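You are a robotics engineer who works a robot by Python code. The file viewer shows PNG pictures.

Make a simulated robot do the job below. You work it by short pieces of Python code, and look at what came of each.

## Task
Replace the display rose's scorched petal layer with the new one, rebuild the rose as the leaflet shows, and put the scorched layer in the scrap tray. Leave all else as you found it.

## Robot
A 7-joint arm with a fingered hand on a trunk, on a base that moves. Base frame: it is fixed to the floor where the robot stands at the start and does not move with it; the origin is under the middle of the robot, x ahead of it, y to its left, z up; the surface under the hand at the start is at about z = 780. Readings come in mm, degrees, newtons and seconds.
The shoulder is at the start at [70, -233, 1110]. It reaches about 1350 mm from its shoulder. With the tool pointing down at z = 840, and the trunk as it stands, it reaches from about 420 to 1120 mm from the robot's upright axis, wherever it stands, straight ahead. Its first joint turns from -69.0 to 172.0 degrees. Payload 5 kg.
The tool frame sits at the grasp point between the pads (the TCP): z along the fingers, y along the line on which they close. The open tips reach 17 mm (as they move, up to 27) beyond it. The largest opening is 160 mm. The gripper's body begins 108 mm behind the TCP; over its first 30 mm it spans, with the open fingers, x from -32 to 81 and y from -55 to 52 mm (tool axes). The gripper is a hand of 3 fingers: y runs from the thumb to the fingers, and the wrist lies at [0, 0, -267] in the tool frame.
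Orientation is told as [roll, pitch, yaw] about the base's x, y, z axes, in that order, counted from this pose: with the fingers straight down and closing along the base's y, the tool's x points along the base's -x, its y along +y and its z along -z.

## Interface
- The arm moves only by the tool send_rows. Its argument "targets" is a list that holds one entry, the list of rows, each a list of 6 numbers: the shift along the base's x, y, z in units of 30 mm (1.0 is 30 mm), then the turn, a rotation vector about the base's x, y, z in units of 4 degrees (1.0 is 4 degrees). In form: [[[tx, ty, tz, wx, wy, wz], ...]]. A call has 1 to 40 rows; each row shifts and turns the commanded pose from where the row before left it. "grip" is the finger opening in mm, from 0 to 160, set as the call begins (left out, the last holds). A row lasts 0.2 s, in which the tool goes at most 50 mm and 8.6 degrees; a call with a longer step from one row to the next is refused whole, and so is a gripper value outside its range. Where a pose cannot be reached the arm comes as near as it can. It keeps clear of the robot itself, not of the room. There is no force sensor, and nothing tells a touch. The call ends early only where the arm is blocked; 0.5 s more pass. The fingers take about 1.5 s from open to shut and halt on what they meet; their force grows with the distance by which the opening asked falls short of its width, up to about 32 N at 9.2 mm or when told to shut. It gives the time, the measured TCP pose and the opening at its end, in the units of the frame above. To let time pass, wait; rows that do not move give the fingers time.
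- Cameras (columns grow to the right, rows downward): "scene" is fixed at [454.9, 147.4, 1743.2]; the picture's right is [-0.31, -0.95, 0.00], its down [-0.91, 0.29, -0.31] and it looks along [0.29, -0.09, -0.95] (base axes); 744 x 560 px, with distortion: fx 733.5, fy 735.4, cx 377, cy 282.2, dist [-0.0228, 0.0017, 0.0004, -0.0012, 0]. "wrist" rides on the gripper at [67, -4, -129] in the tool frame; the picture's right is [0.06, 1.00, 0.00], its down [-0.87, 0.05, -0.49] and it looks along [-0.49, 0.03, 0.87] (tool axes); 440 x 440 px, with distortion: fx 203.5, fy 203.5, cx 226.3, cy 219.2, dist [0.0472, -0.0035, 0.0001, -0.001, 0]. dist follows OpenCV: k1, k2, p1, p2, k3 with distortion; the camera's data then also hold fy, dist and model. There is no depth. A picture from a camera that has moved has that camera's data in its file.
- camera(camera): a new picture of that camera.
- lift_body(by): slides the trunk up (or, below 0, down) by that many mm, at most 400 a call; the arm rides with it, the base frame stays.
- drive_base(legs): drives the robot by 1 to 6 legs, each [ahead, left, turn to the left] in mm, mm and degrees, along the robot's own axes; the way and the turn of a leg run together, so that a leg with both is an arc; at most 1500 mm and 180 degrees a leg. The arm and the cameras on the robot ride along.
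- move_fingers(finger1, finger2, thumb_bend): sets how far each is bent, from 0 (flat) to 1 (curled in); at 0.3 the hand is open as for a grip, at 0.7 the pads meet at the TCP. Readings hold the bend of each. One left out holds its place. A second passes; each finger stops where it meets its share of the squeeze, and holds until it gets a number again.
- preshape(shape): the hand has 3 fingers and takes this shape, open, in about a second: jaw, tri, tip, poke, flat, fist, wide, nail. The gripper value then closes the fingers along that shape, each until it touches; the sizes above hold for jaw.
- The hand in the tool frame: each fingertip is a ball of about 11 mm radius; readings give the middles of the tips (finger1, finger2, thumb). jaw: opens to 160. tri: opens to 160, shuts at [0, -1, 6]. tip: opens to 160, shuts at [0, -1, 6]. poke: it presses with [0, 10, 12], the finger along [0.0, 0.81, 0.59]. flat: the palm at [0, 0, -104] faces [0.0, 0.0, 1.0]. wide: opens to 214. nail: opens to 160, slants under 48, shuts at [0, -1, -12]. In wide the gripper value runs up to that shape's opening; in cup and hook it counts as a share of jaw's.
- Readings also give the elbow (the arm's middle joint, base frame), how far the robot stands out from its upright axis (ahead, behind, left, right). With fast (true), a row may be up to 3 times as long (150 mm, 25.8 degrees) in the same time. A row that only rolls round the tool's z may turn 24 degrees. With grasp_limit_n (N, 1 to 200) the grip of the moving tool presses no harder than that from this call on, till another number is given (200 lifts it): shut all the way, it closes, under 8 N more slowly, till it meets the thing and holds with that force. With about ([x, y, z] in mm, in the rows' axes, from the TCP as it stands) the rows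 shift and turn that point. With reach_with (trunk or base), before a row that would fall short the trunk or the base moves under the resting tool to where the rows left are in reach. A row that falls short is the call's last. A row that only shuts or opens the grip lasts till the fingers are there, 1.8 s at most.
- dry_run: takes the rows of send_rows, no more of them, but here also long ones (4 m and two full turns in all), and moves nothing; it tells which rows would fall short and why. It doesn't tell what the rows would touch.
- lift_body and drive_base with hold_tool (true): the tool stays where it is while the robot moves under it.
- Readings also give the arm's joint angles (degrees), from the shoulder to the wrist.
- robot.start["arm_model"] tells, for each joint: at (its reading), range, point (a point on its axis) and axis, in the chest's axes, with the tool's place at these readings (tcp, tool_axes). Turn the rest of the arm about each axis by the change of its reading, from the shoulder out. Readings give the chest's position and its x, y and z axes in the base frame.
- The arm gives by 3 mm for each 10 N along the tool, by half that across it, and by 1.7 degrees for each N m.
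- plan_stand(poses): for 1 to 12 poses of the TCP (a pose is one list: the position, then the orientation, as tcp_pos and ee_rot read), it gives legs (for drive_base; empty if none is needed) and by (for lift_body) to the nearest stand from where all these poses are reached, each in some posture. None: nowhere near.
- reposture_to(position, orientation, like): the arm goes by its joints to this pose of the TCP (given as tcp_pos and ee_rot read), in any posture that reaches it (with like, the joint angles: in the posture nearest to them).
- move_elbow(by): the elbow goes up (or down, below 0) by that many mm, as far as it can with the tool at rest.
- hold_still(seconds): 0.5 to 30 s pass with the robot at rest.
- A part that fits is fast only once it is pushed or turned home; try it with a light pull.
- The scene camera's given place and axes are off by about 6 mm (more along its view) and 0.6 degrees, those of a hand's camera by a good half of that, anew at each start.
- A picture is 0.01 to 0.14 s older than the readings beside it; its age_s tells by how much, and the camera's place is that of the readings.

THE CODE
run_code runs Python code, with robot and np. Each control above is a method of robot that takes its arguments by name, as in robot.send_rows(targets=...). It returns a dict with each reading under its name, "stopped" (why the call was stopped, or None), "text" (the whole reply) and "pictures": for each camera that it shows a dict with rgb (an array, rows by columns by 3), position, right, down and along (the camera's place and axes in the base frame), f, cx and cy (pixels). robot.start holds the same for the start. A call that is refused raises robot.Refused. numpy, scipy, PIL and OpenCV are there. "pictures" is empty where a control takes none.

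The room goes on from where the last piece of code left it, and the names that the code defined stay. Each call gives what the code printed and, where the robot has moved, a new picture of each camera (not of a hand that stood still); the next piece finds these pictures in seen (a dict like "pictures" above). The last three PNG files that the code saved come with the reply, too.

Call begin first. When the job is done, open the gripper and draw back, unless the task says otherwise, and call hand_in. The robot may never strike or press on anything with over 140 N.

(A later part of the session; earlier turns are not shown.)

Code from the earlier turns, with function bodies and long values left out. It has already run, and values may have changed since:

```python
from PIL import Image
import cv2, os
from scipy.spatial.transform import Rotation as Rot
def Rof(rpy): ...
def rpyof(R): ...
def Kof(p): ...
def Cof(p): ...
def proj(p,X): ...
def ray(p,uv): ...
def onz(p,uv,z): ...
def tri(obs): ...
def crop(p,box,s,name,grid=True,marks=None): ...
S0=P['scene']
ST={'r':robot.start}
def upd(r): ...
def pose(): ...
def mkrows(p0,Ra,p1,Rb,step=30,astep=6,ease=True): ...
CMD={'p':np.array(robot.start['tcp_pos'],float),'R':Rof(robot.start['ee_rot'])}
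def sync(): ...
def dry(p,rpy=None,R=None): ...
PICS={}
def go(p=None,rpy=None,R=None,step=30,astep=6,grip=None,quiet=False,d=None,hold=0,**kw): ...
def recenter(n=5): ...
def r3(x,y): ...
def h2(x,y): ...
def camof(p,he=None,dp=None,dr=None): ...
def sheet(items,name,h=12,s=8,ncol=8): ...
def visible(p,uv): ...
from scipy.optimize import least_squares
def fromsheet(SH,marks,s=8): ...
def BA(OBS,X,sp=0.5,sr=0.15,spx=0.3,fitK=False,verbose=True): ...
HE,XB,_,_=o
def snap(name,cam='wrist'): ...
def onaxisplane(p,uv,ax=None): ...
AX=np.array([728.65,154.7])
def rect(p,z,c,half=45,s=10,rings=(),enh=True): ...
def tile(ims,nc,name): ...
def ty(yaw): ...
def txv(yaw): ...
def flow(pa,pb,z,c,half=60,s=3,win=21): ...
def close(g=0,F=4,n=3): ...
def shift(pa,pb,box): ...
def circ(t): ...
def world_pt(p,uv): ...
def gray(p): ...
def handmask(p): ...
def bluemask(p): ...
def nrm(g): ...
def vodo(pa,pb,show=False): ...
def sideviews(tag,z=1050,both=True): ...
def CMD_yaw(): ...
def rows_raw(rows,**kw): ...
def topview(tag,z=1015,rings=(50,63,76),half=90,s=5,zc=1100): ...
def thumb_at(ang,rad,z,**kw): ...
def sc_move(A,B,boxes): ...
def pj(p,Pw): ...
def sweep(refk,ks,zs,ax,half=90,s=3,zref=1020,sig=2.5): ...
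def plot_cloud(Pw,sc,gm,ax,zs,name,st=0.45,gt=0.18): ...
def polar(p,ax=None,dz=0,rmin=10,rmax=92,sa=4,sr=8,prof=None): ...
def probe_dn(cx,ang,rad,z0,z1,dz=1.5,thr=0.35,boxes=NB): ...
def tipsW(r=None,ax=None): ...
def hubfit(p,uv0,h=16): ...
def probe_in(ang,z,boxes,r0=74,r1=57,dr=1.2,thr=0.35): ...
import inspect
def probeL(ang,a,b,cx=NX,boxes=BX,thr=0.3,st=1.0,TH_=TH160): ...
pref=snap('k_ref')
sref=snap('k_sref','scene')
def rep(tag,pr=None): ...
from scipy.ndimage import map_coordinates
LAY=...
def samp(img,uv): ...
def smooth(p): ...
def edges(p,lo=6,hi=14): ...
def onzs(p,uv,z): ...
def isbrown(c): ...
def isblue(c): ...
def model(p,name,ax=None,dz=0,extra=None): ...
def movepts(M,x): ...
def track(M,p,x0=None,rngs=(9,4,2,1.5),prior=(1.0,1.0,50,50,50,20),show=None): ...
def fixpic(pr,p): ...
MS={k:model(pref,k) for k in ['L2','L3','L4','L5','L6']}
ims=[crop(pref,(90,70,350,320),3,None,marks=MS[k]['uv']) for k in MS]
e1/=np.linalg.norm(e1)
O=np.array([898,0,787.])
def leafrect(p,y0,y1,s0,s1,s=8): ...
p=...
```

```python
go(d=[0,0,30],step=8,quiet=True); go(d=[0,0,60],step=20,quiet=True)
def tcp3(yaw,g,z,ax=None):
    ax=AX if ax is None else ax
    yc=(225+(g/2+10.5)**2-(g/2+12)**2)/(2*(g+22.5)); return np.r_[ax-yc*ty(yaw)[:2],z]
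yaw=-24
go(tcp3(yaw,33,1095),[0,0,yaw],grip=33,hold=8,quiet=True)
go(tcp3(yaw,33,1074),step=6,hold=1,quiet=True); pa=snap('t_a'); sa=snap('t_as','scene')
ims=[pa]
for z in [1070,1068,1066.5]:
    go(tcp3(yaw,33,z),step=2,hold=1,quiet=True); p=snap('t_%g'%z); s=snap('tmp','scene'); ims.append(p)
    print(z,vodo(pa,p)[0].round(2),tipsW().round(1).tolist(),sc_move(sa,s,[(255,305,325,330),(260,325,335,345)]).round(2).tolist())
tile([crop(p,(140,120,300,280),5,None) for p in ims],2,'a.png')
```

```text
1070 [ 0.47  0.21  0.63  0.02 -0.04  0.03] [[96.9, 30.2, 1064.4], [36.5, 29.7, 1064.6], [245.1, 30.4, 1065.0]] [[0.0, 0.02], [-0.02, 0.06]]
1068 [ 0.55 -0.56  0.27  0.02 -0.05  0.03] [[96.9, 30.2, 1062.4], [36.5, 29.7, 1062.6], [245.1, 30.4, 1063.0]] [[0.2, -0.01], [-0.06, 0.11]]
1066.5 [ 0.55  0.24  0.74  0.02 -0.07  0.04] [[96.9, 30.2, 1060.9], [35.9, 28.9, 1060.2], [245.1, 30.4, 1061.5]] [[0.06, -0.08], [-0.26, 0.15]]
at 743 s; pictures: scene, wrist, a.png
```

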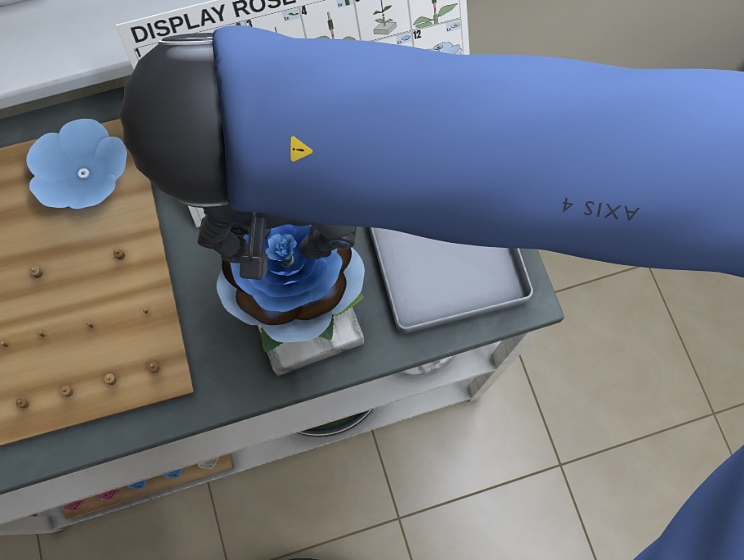

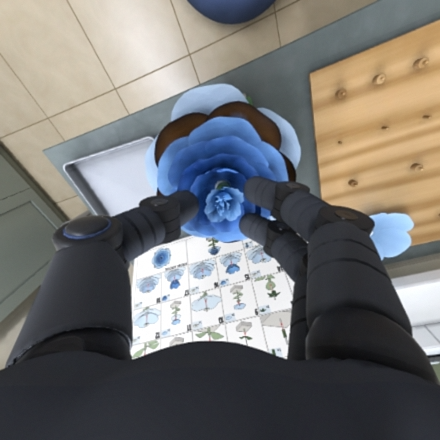

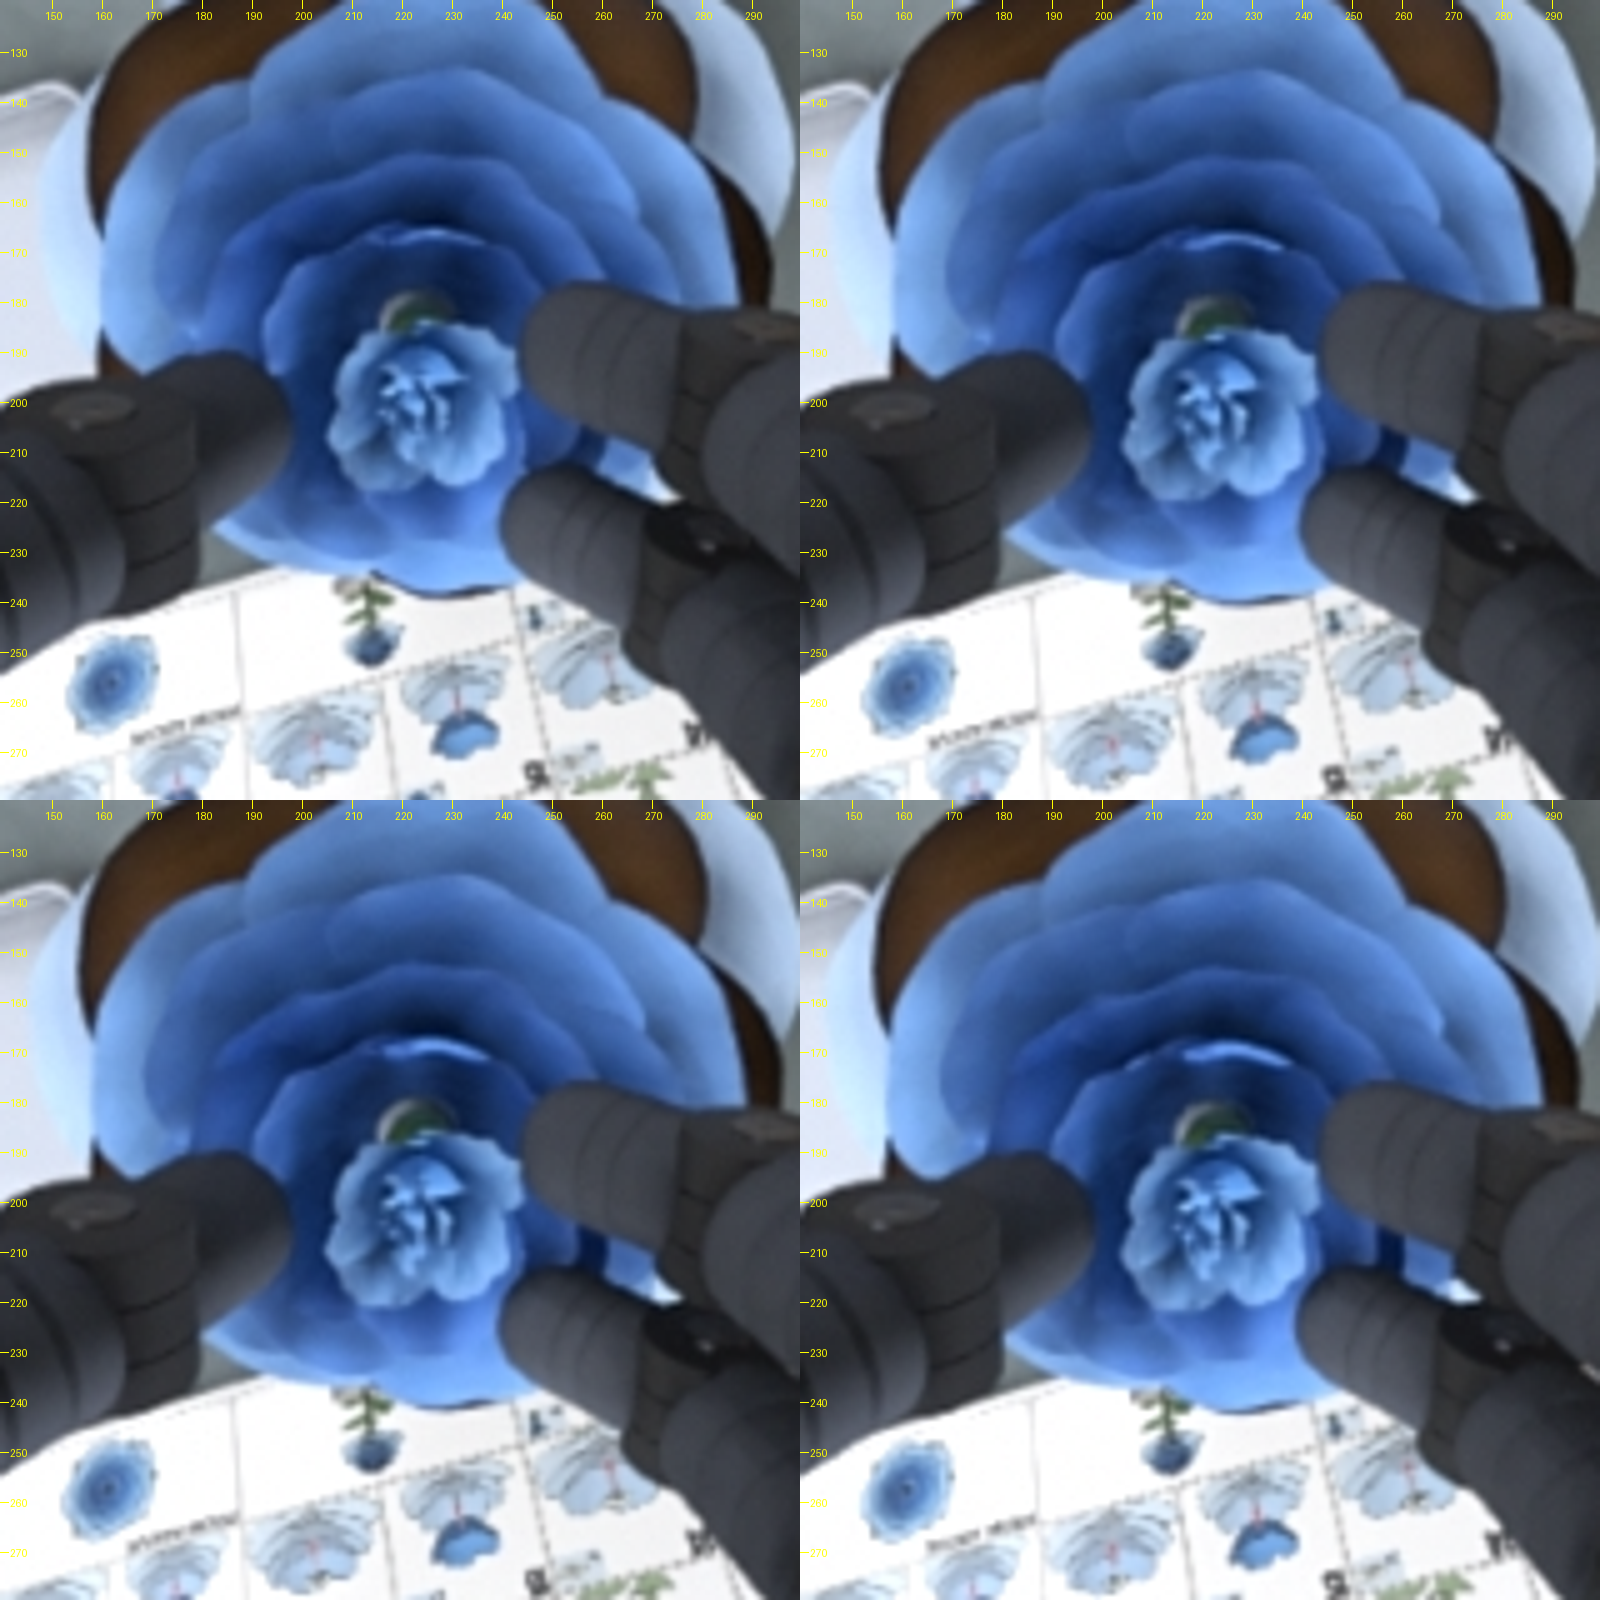

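```python
go(tcp3(yaw,33,1065),step=1,hold=1,quiet=True); p=snap('t_b'); print(vodo(pa,p)[0].round(2)); ims=[p]; sims=[snap('t_bs','scene')]
for y_ in [-12,0,13]:
    for yy in np.linspace(yaw,y_,4)[1:]:
        go(tcp3(yy,33,1065),[0,0,yy],astep=2,quiet=True)
    yaw=y_; p=snap('t_y%d'%y_); ims.append(p); sims.append(snap('t_ys%d'%y_,'scene')); print(y_,vodo(ims[-2],p)[0].round(2),tipsW().round(1).tolist())
tile([crop(p,(130,100,310,280),4.5,None) for p in ims],2,'a.png')
tile([crop(p,(200,195,380,385),4,None) for p in (S0 if isinstance(S0,dict) else dict(rgb=S0),sims[-1])],2,'b.png')
```

```text
[-0.14  0.65  1.56  0.03 -0.11  0.05]
-12 [-1.23  0.36 -0.04  0.04 -0.4  -0.18] [[106.8, 29.9, 1058.1], [45.9, 29.5, 1059.5], [257.8, 30.6, 1061.3]]
0 [-0.29 -0.22 -0.72 -0.35  0.05 -0.02] [[119.7, 29.7, 1058.6], [57.9, 29.5, 1059.5], [270.2, 29.7, 1061.1]]
13 [-0.22  0.33 -0.6   0.18  0.17  0.08] [[132.8, 30.8, 1059.2], [72.5, 29.5, 1058.7], [282.6, 29.7, 1060.4]]
at 752 s; pictures: scene, wrist, a.png, b.png
```

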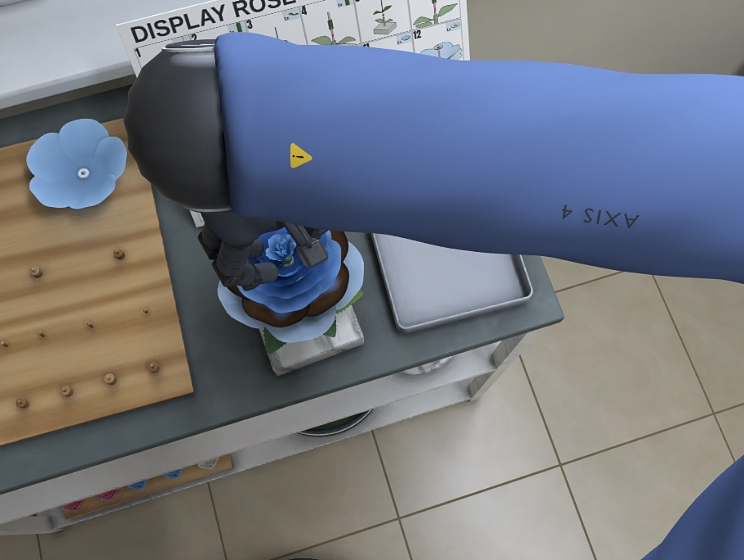

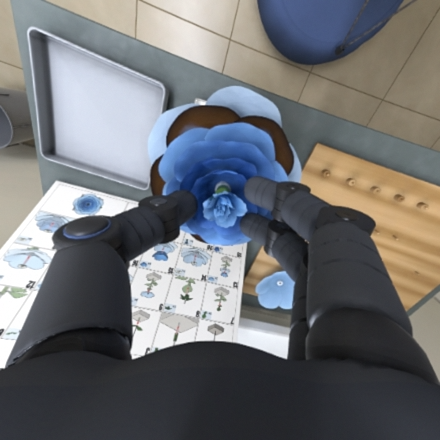

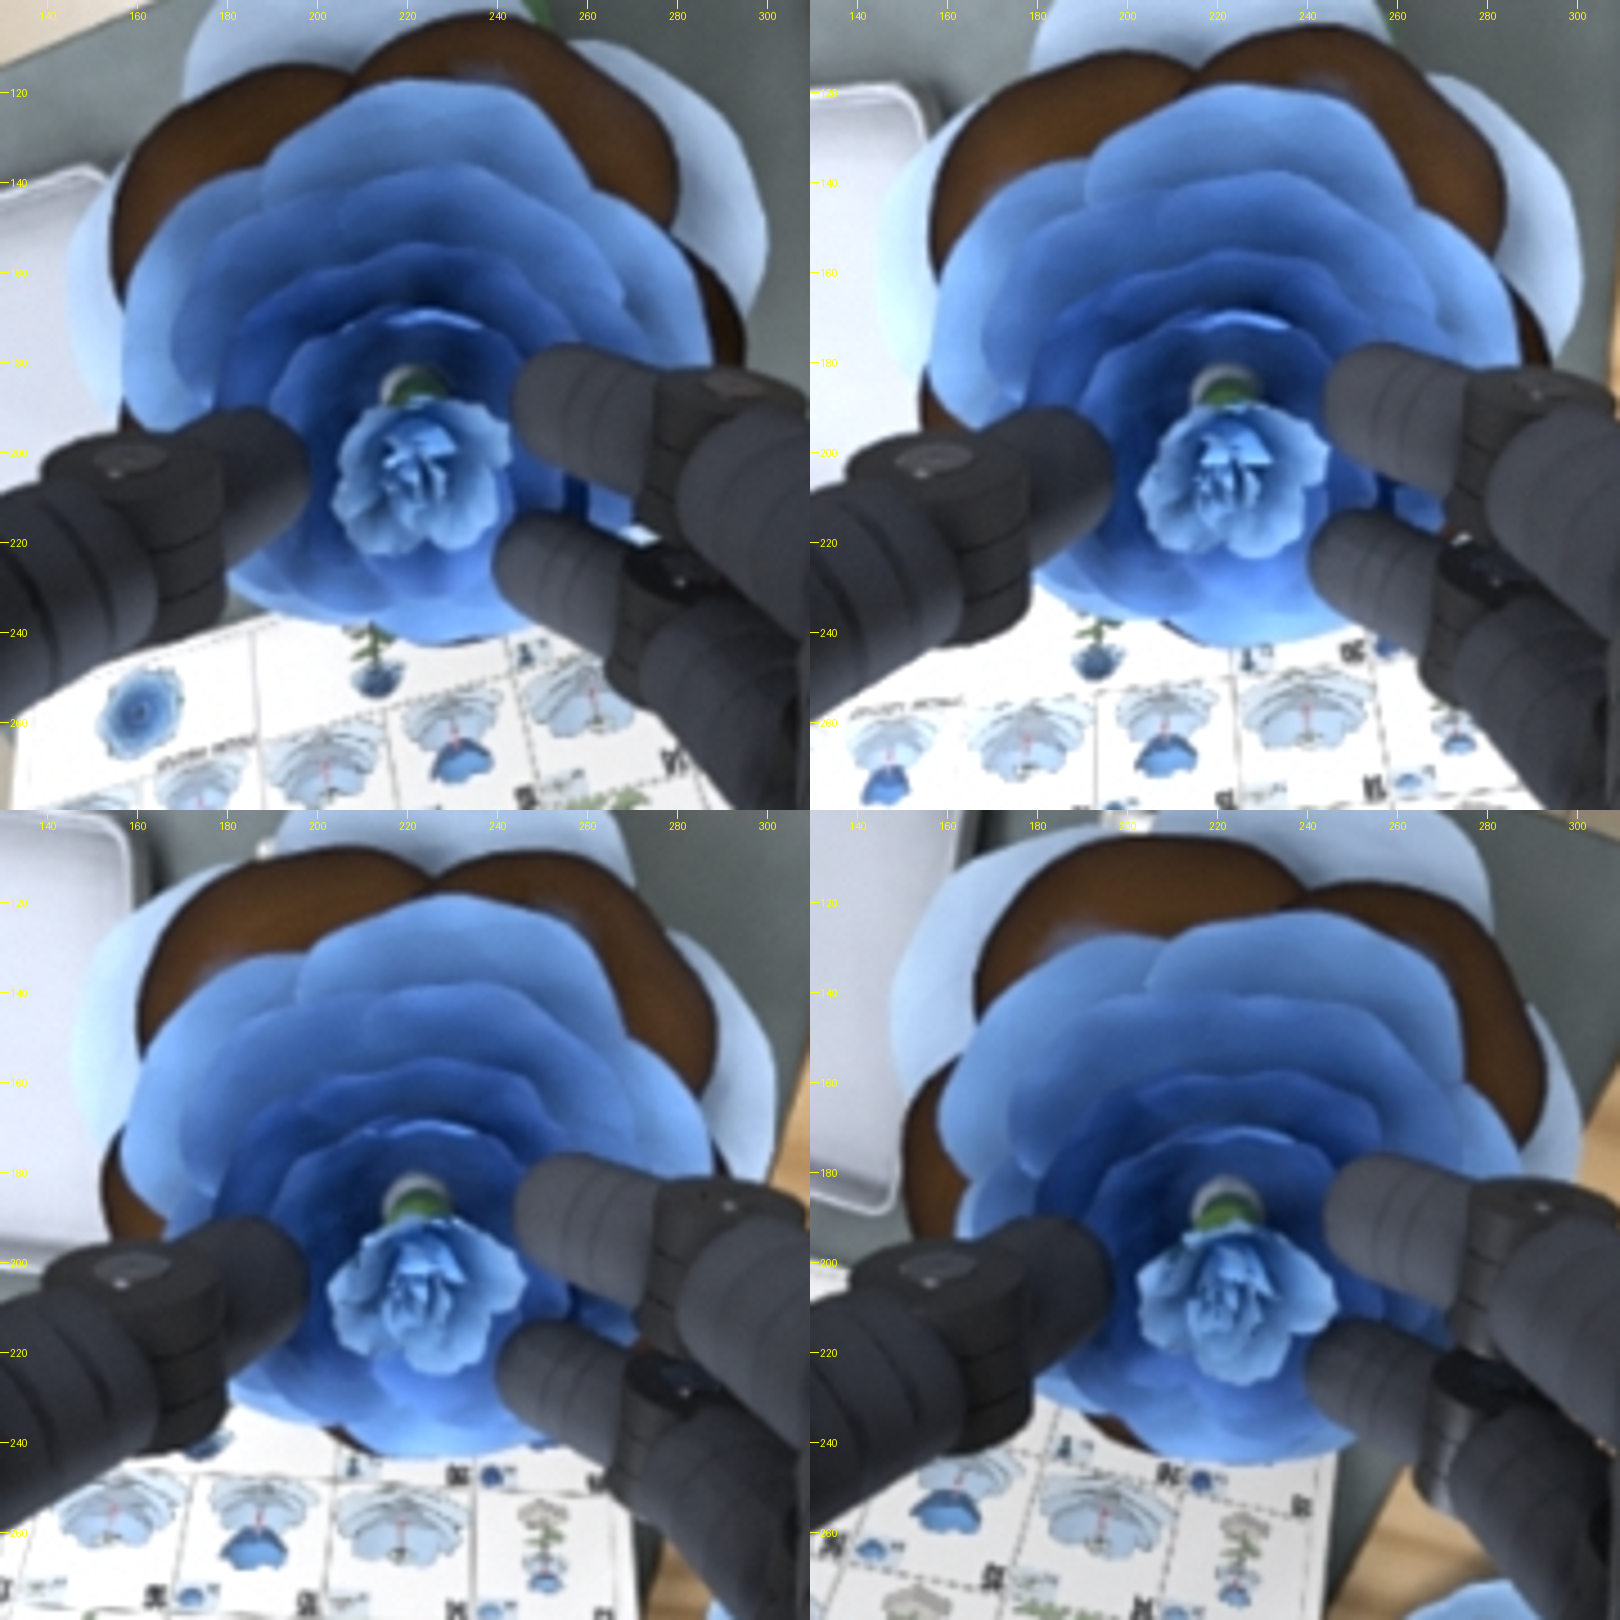

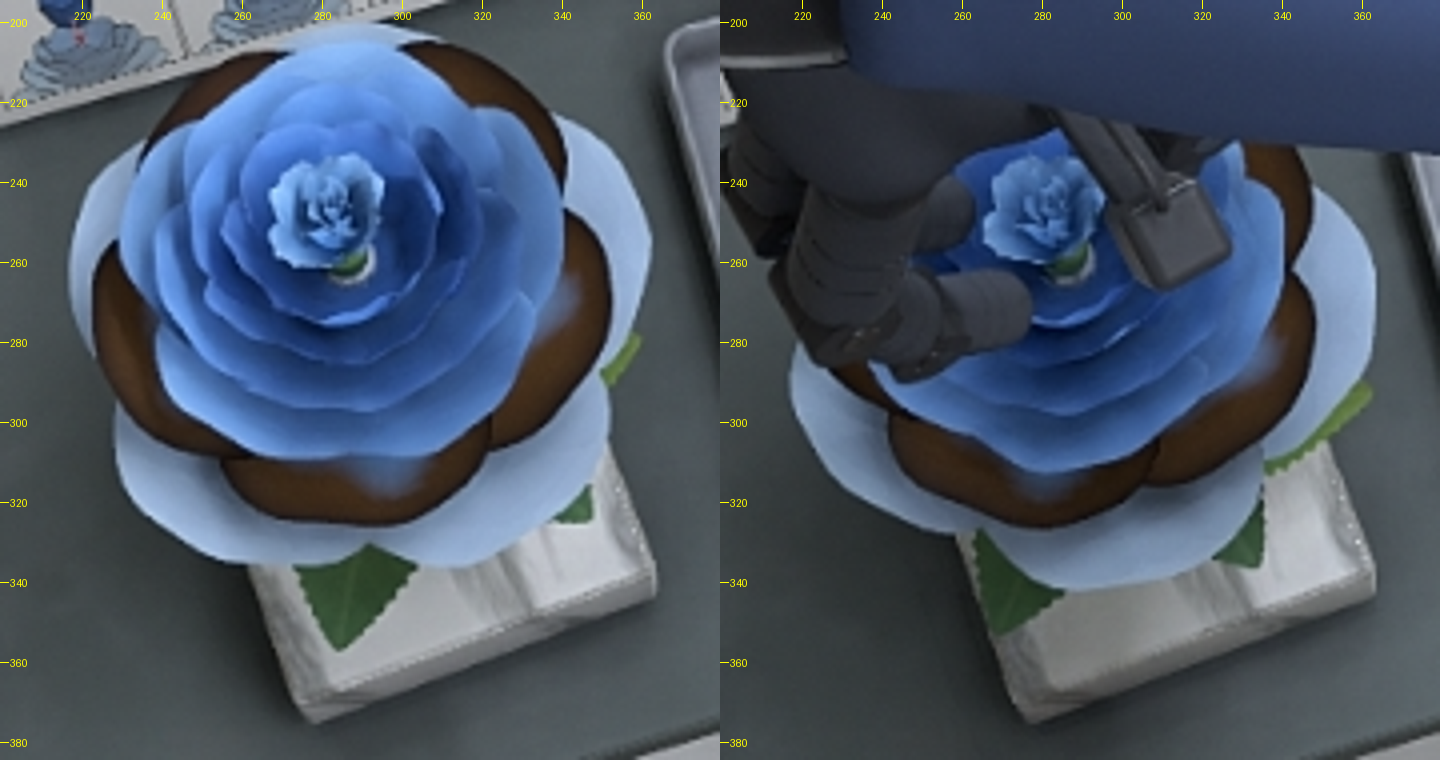

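```python
go(tcp3(yaw,19,1067.5)-0.5*ty(yaw),step=1.5,hold=1,quiet=True); pref=snap('b_ref'); sref=snap('b_sref','scene'); ims=[pref]
def rep(tag):
    p=snap(tag); s=snap(tag+'s','scene'); r=ST['r']
    print(tag,'z %.1f'%CMD['p'][2],'open',r['opening'],'R %.1f'%circ(r['fingertips'])[1],'vodo',vodo(pref,p)[0].round(2),'bud',shift(pref,p,(214,196,232,216)).round(2),'base',shift(sref,s,(265,345,365,380))[:2].round(2),tipsW().round(1).tolist())
    return p
for F in [4,10,20]:
    go(grip=0,grasp_limit_n=F,hold=6,quiet=True); ims.append(rep('bF%d'%F))
tile([crop(p,(160,140,290,270),6,None) for p in ims],2,'a.png')
```

```text
Traceback (most recent call last):
  File "code93", line 1, in <module>
    go(tcp3(yaw,19,1067.5)-0.5*ty(yaw),step=1.5,hold=1,quiet=True); pref=snap('b_ref'); sref=snap('b_sref','scene'); ims=[pref]
       ~~~~~~~~~~~~~~~~~~~^~~~~~~~~~~~
ValueError: operands could not be broadcast together with shapes (3,) (2,)
at 752 s; pictures: none, as the robot has not moved
```

```python
def T3(v): return np.r_[v[0],v[1],0.]
go(tcp3(yaw,19,1067.5)-0.5*T3(ty(yaw)),step=1.5,hold=1,quiet=True); pref=snap('b_ref'); sref=snap('b_sref','scene'); ims=[pref]
def rep(tag):
    p=snap(tag); s=snap(tag+'s','scene'); r=ST['r']
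    print(tag,'z %.1f'%CMD['p'][2],'open',r['opening'],'R %.1f'%circ(r['fingertips'])[1],'vodo',vodo(pref,p)[0].round(2),'bud',shift(pref,p,(214,196,232,216)).round(2),'base',shift(sref,s,(265,345,365,380))[:2].round(2),tipsW().round(1).tolist())
    return p
for F in [4,10,20]:
    go(grip=6,grasp_limit_n=F,hold=6,quiet=True); ims.append(rep('bF%d'%F))
    if ST['r']['opening']<12: break
tile([crop(p,(160,140,290,270),6,None) for p in ims],2,'a.png')
```

```text
bF4 z 1067.5 open 24.0 R 25.0 vodo [-0.25  0.39  0.1  -0.01  0.    0.02] bud [ 0.14 -0.39  0.96] base [0.02 0.04] [[137.1, 25.3, 1061.9], [64.4, 24.5, 1061.5], [284.1, 25.0, 1062.7]]
bF10 z 1067.5 open 22.9 R 25.0 vodo [-0.33  0.42  0.23  0.05  0.01  0.02] bud [-0.08 -0.48  0.97] base [0.03 0.04] [[137.1, 25.3, 1061.9], [64.4, 24.5, 1061.5], [284.1, 25.0, 1062.7]]
bF20 z 1067.5 open 22.6 R 24.5 vodo [-0.34  0.38  0.3   0.02  0.    0.02] bud [ 0.14 -0.49  0.95] base [0.03 0.04] [[137.1, 25.3, 1061.9], [64.4, 24.5, 1061.5], [282.3, 23.9, 1063.3]]
at 758 s; pictures: scene, wrist, a.png
```

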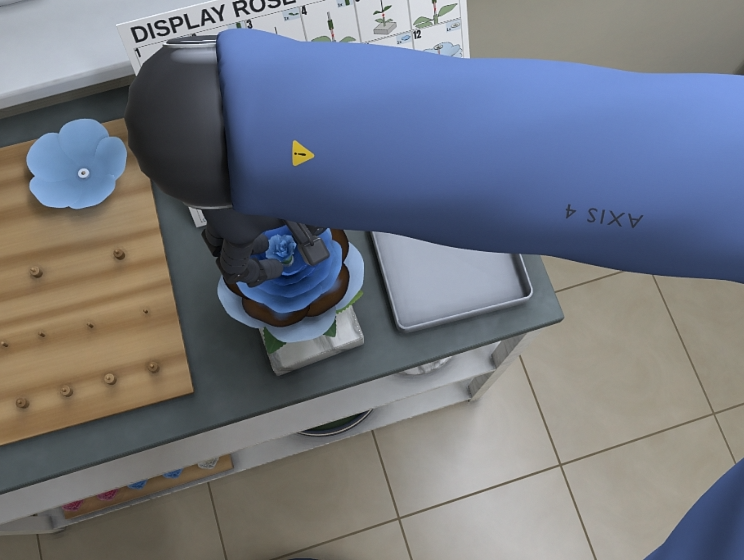

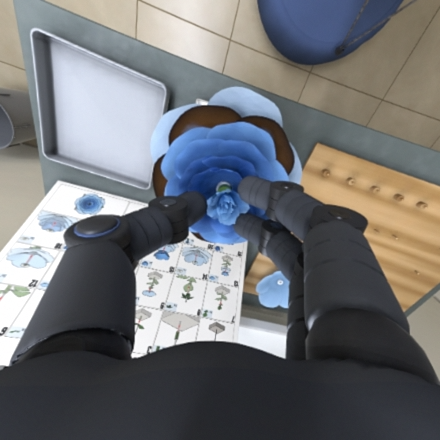

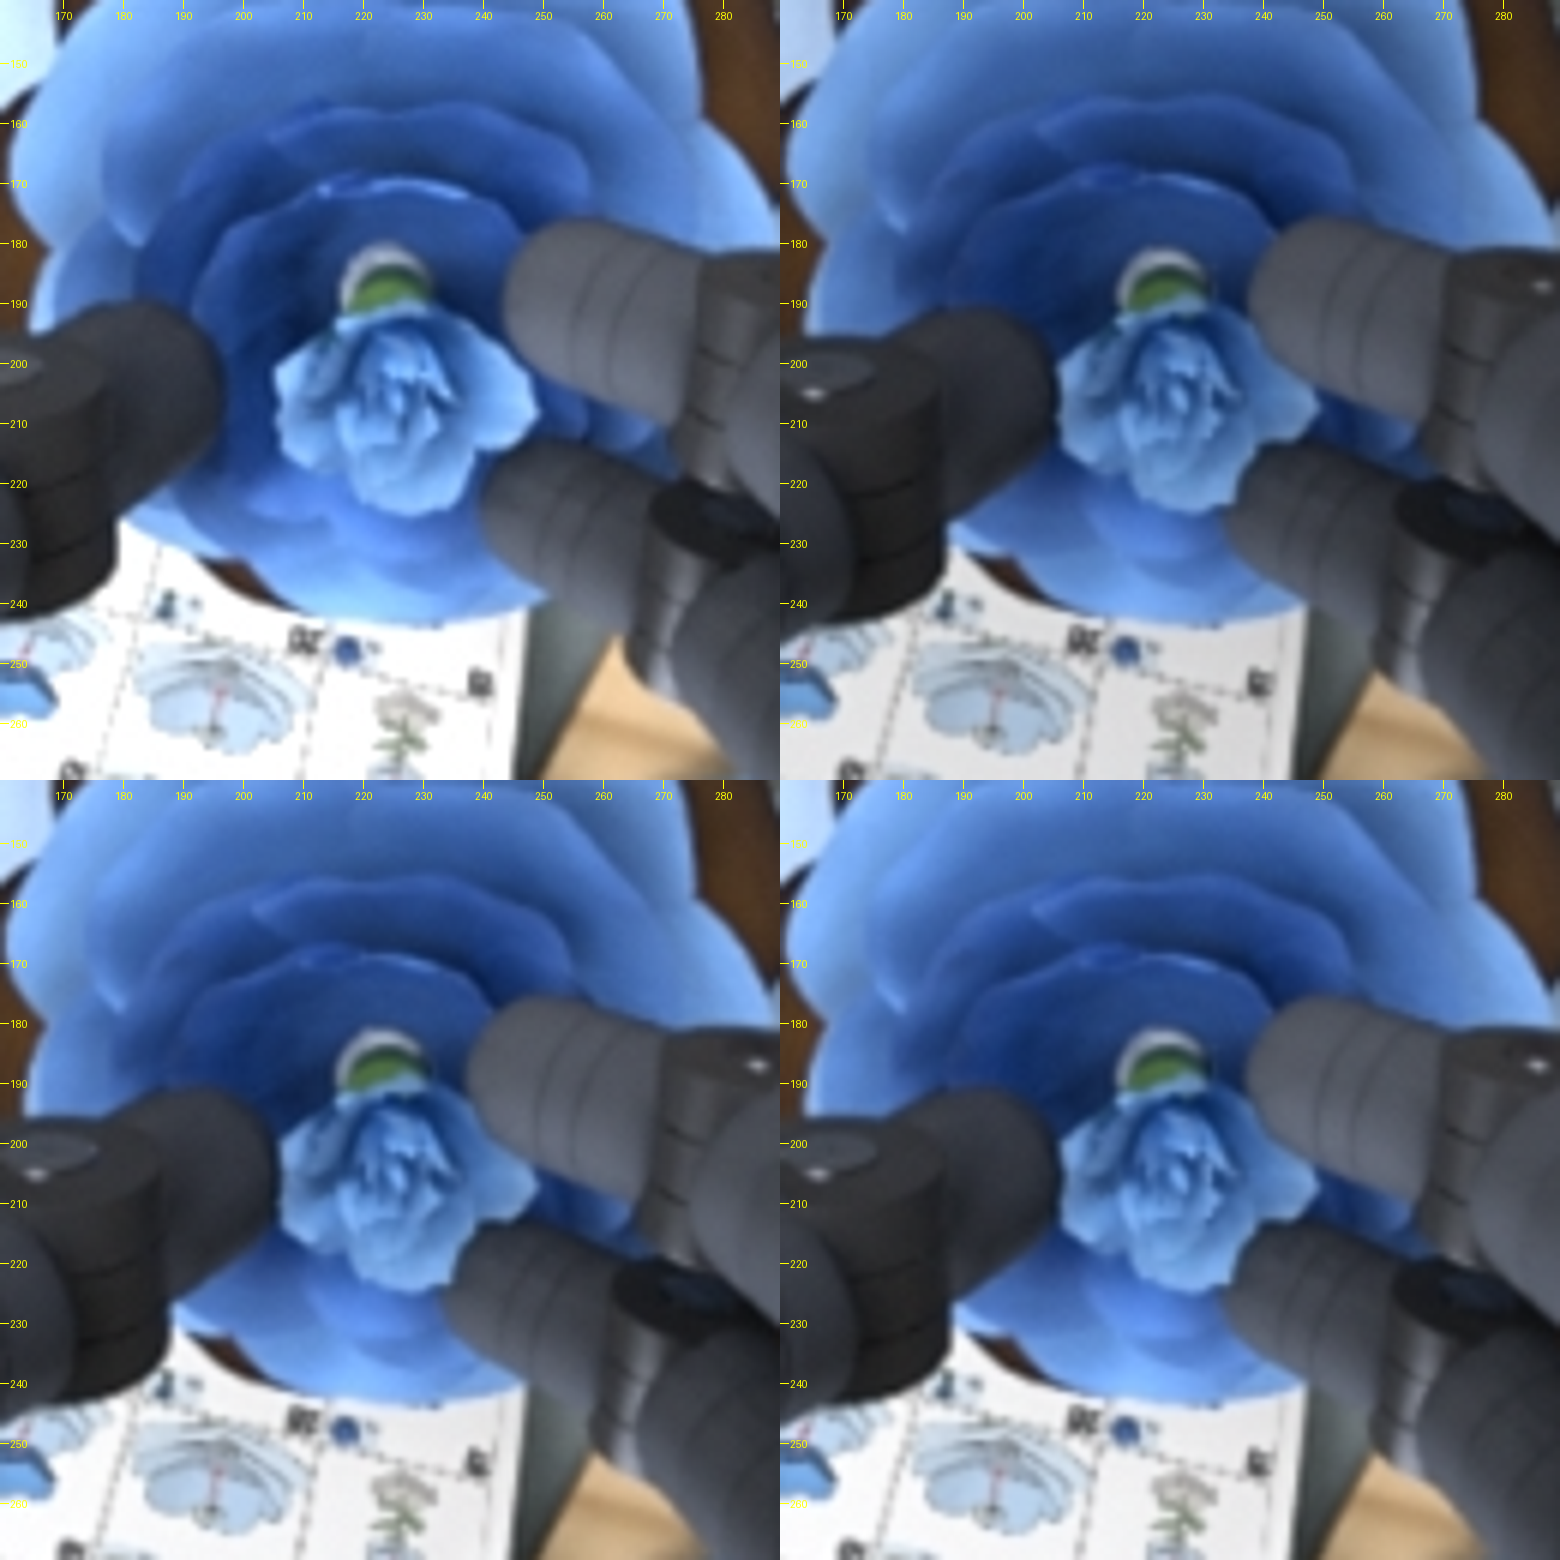

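```python
ims=[]
for i in range(5):
    go(d=[0,0,1.5],step=1.5,quiet=True); p=rep('bl%d'%i); ims.append(p)
    if ST['r']['opening']<15: break
    if np.abs(shift(sref,PICS['bl%ds'%i],(265,345,365,380))[:2]).max()>0.4: print('base moves'); break
tile([crop(p,(160,140,290,270),5,None) for p in ims],3,'a.png')
```

```text
bl0 z 1069.0 open 18.2 R 18.9 vodo [-0.34  1.24  0.22  0.08  0.06  0.02] bud [ 3.7  -1.34  0.77] base [-0.02  0.01] [[147.7, 21.9, 1063.7], [58.3, 21.3, 1064.5], [281.8, 14.9, 1067.0]]
bl1 z 1070.5 open 18.1 R 18.9 vodo [-0.39  1.11 -1.11  0.15  0.11  0.03] bud [ 3.67 -1.38  0.75] base [0.01 0.  ] [[147.7, 21.9, 1065.2], [58.3, 21.3, 1066.0], [281.8, 14.9, 1068.5]]
bl2 z 1072.0 open 17.7 R 18.9 vodo [-0.49  0.84 -1.97  0.13  0.09  0.02] bud [ 3.59 -1.47  0.76] base [-0.04  0.01] [[147.7, 21.9, 1066.7], [58.3, 21.3, 1067.5], [281.8, 14.9, 1070.0]]
bl3 z 1073.5 open 17.7 R 19.4 vodo [-0.8   0.78 -2.61  0.08  0.06 -0.01] bud [ 3.15 -1.68  0.72] base [0.03 0.02] [[148.3, 20.7, 1068.1], [58.3, 21.3, 1069.0], [283.3, 17.0, 1071.1]]
bl4 z 1075.0 open 14.3 R 18.9 vodo [-0.77  0.55 -2.16 -0.04  0.04  0.  ] bud [ 3.42 -2.66  0.66] base [0.02 0.03] [[147.7, 20.9, 1069.1], [58.1, 21.2, 1069.3], [283.7, 15.7, 1072.2]]
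at 761 s; pictures: scene, wrist, a.png
```

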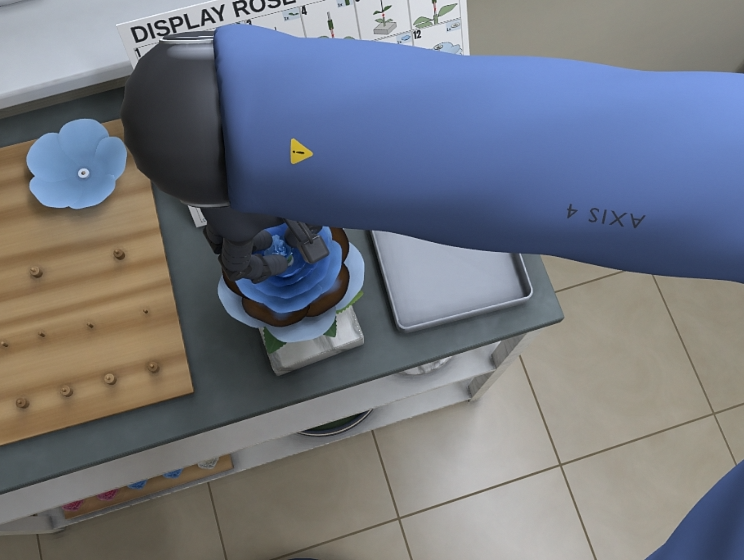

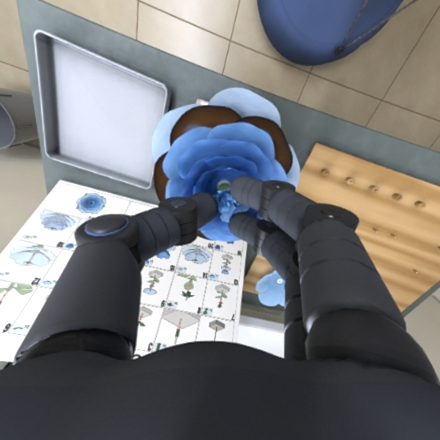

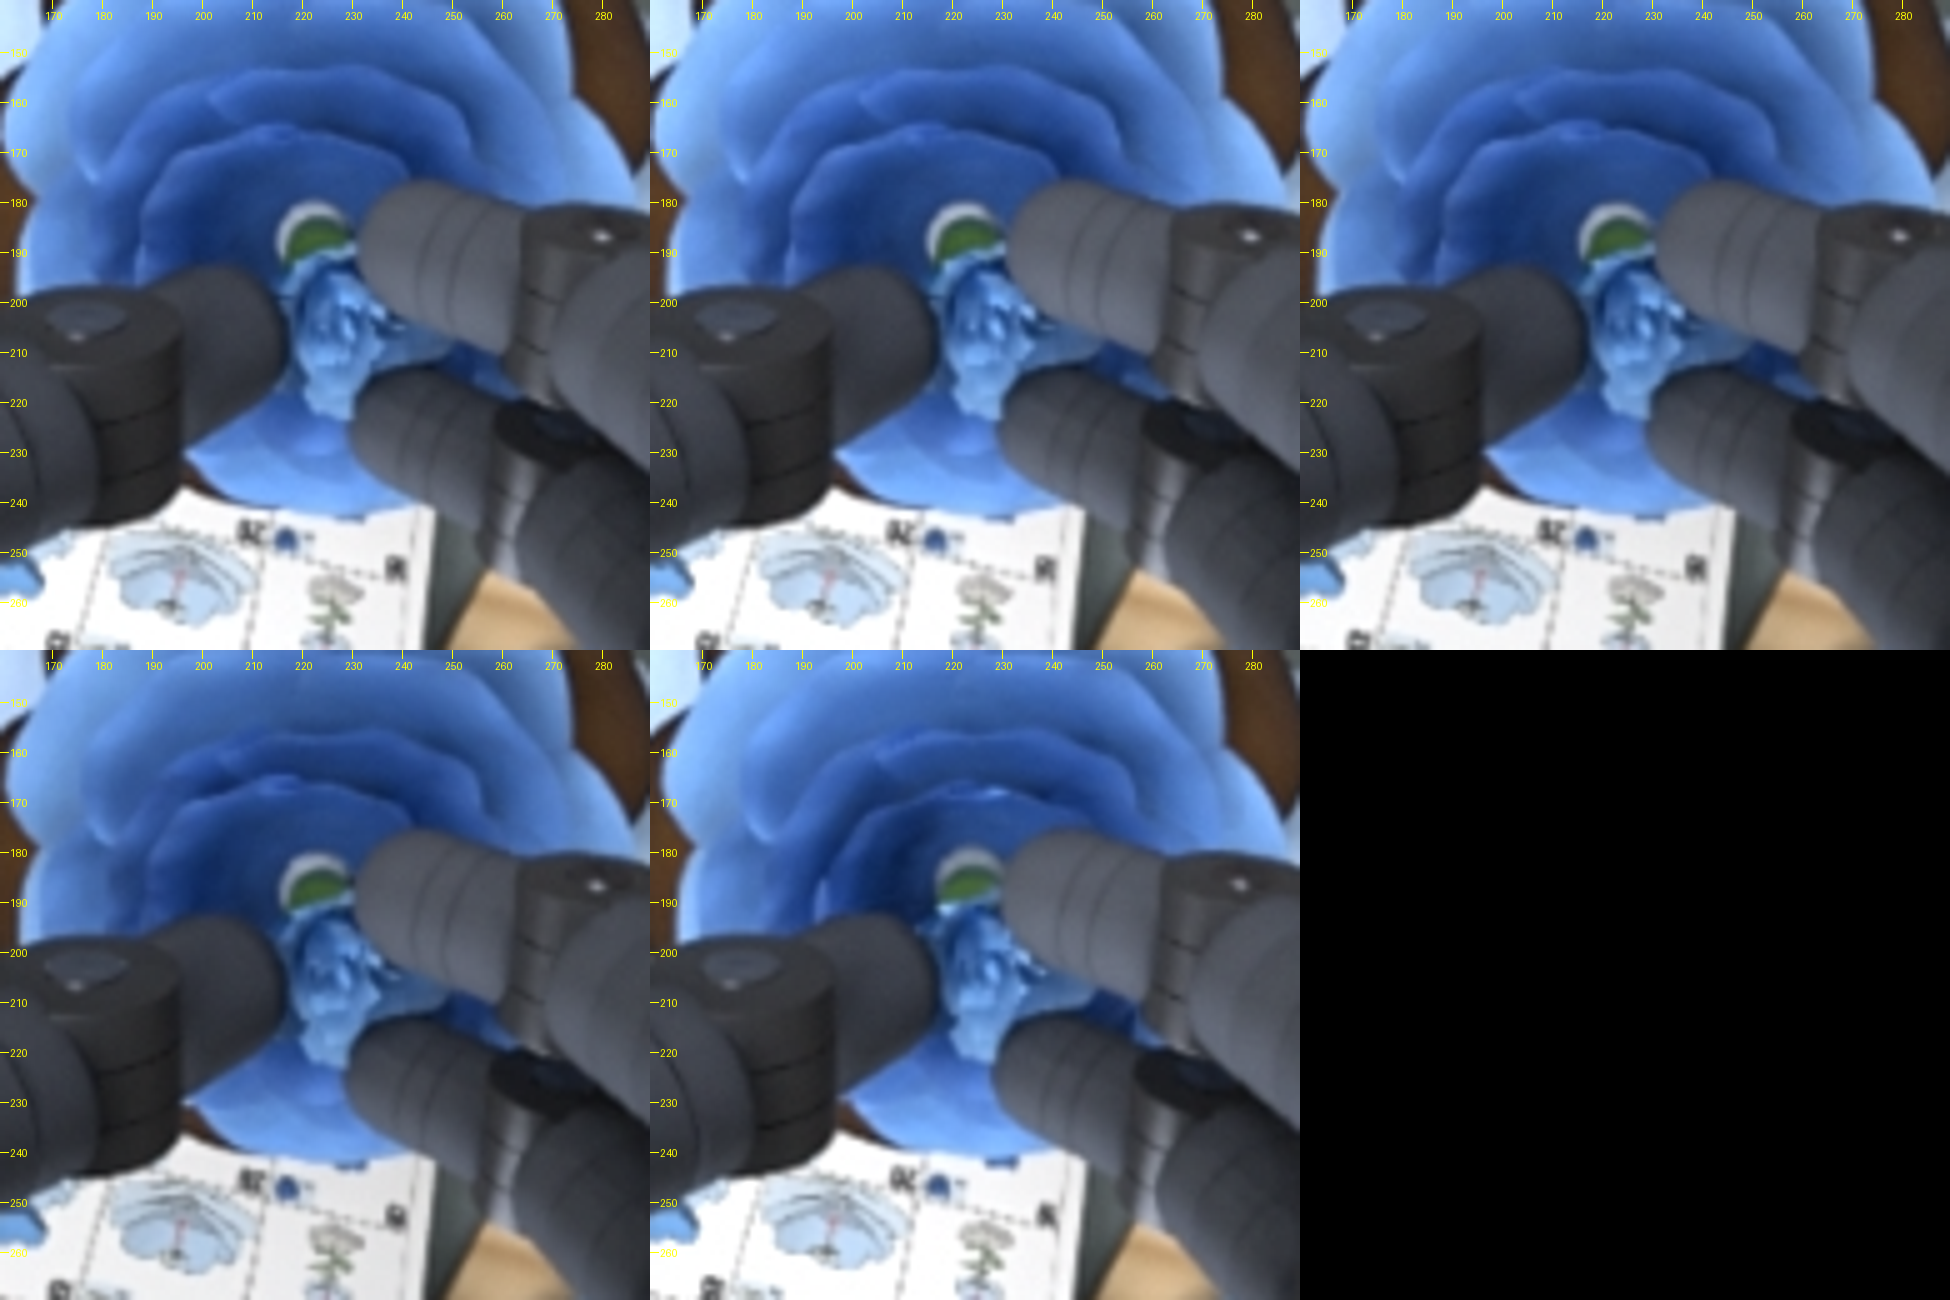

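```python
go(d=[0,0,-2.5],step=1.5,quiet=True)
go(grip=45,grasp_limit_n=200,hold=6,quiet=True); 
go(tcp3(yaw,19,1072)-0.5*T3(ty(yaw)),step=2,hold=1,quiet=True); p=rep('b_rel')
tile([crop(PICS[k],(195,170,260,235),12,None) for k in ['bF20','bl0','bl4','b_rel']],2,'a.png')
tile([crop(PICS[k],(250,220,315,285),12,None) for k in ['bF20s','bl0s','bl4s','b_rels']],2,'b.png')
```

```text
b_rel z 1072.0 open 44.6 R 35.1 vodo [-0.75  0.46  0.36 -0.03  0.01  0.02] bud [ 1.5  -1.5   0.94] base [0.01 0.05] [[129.2, 33.9, 1065.3], [77.0, 34.4, 1066.4], [283.3, 36.1, 1067.2]]
at 765 s; pictures: scene, wrist, a.png, b.png
```

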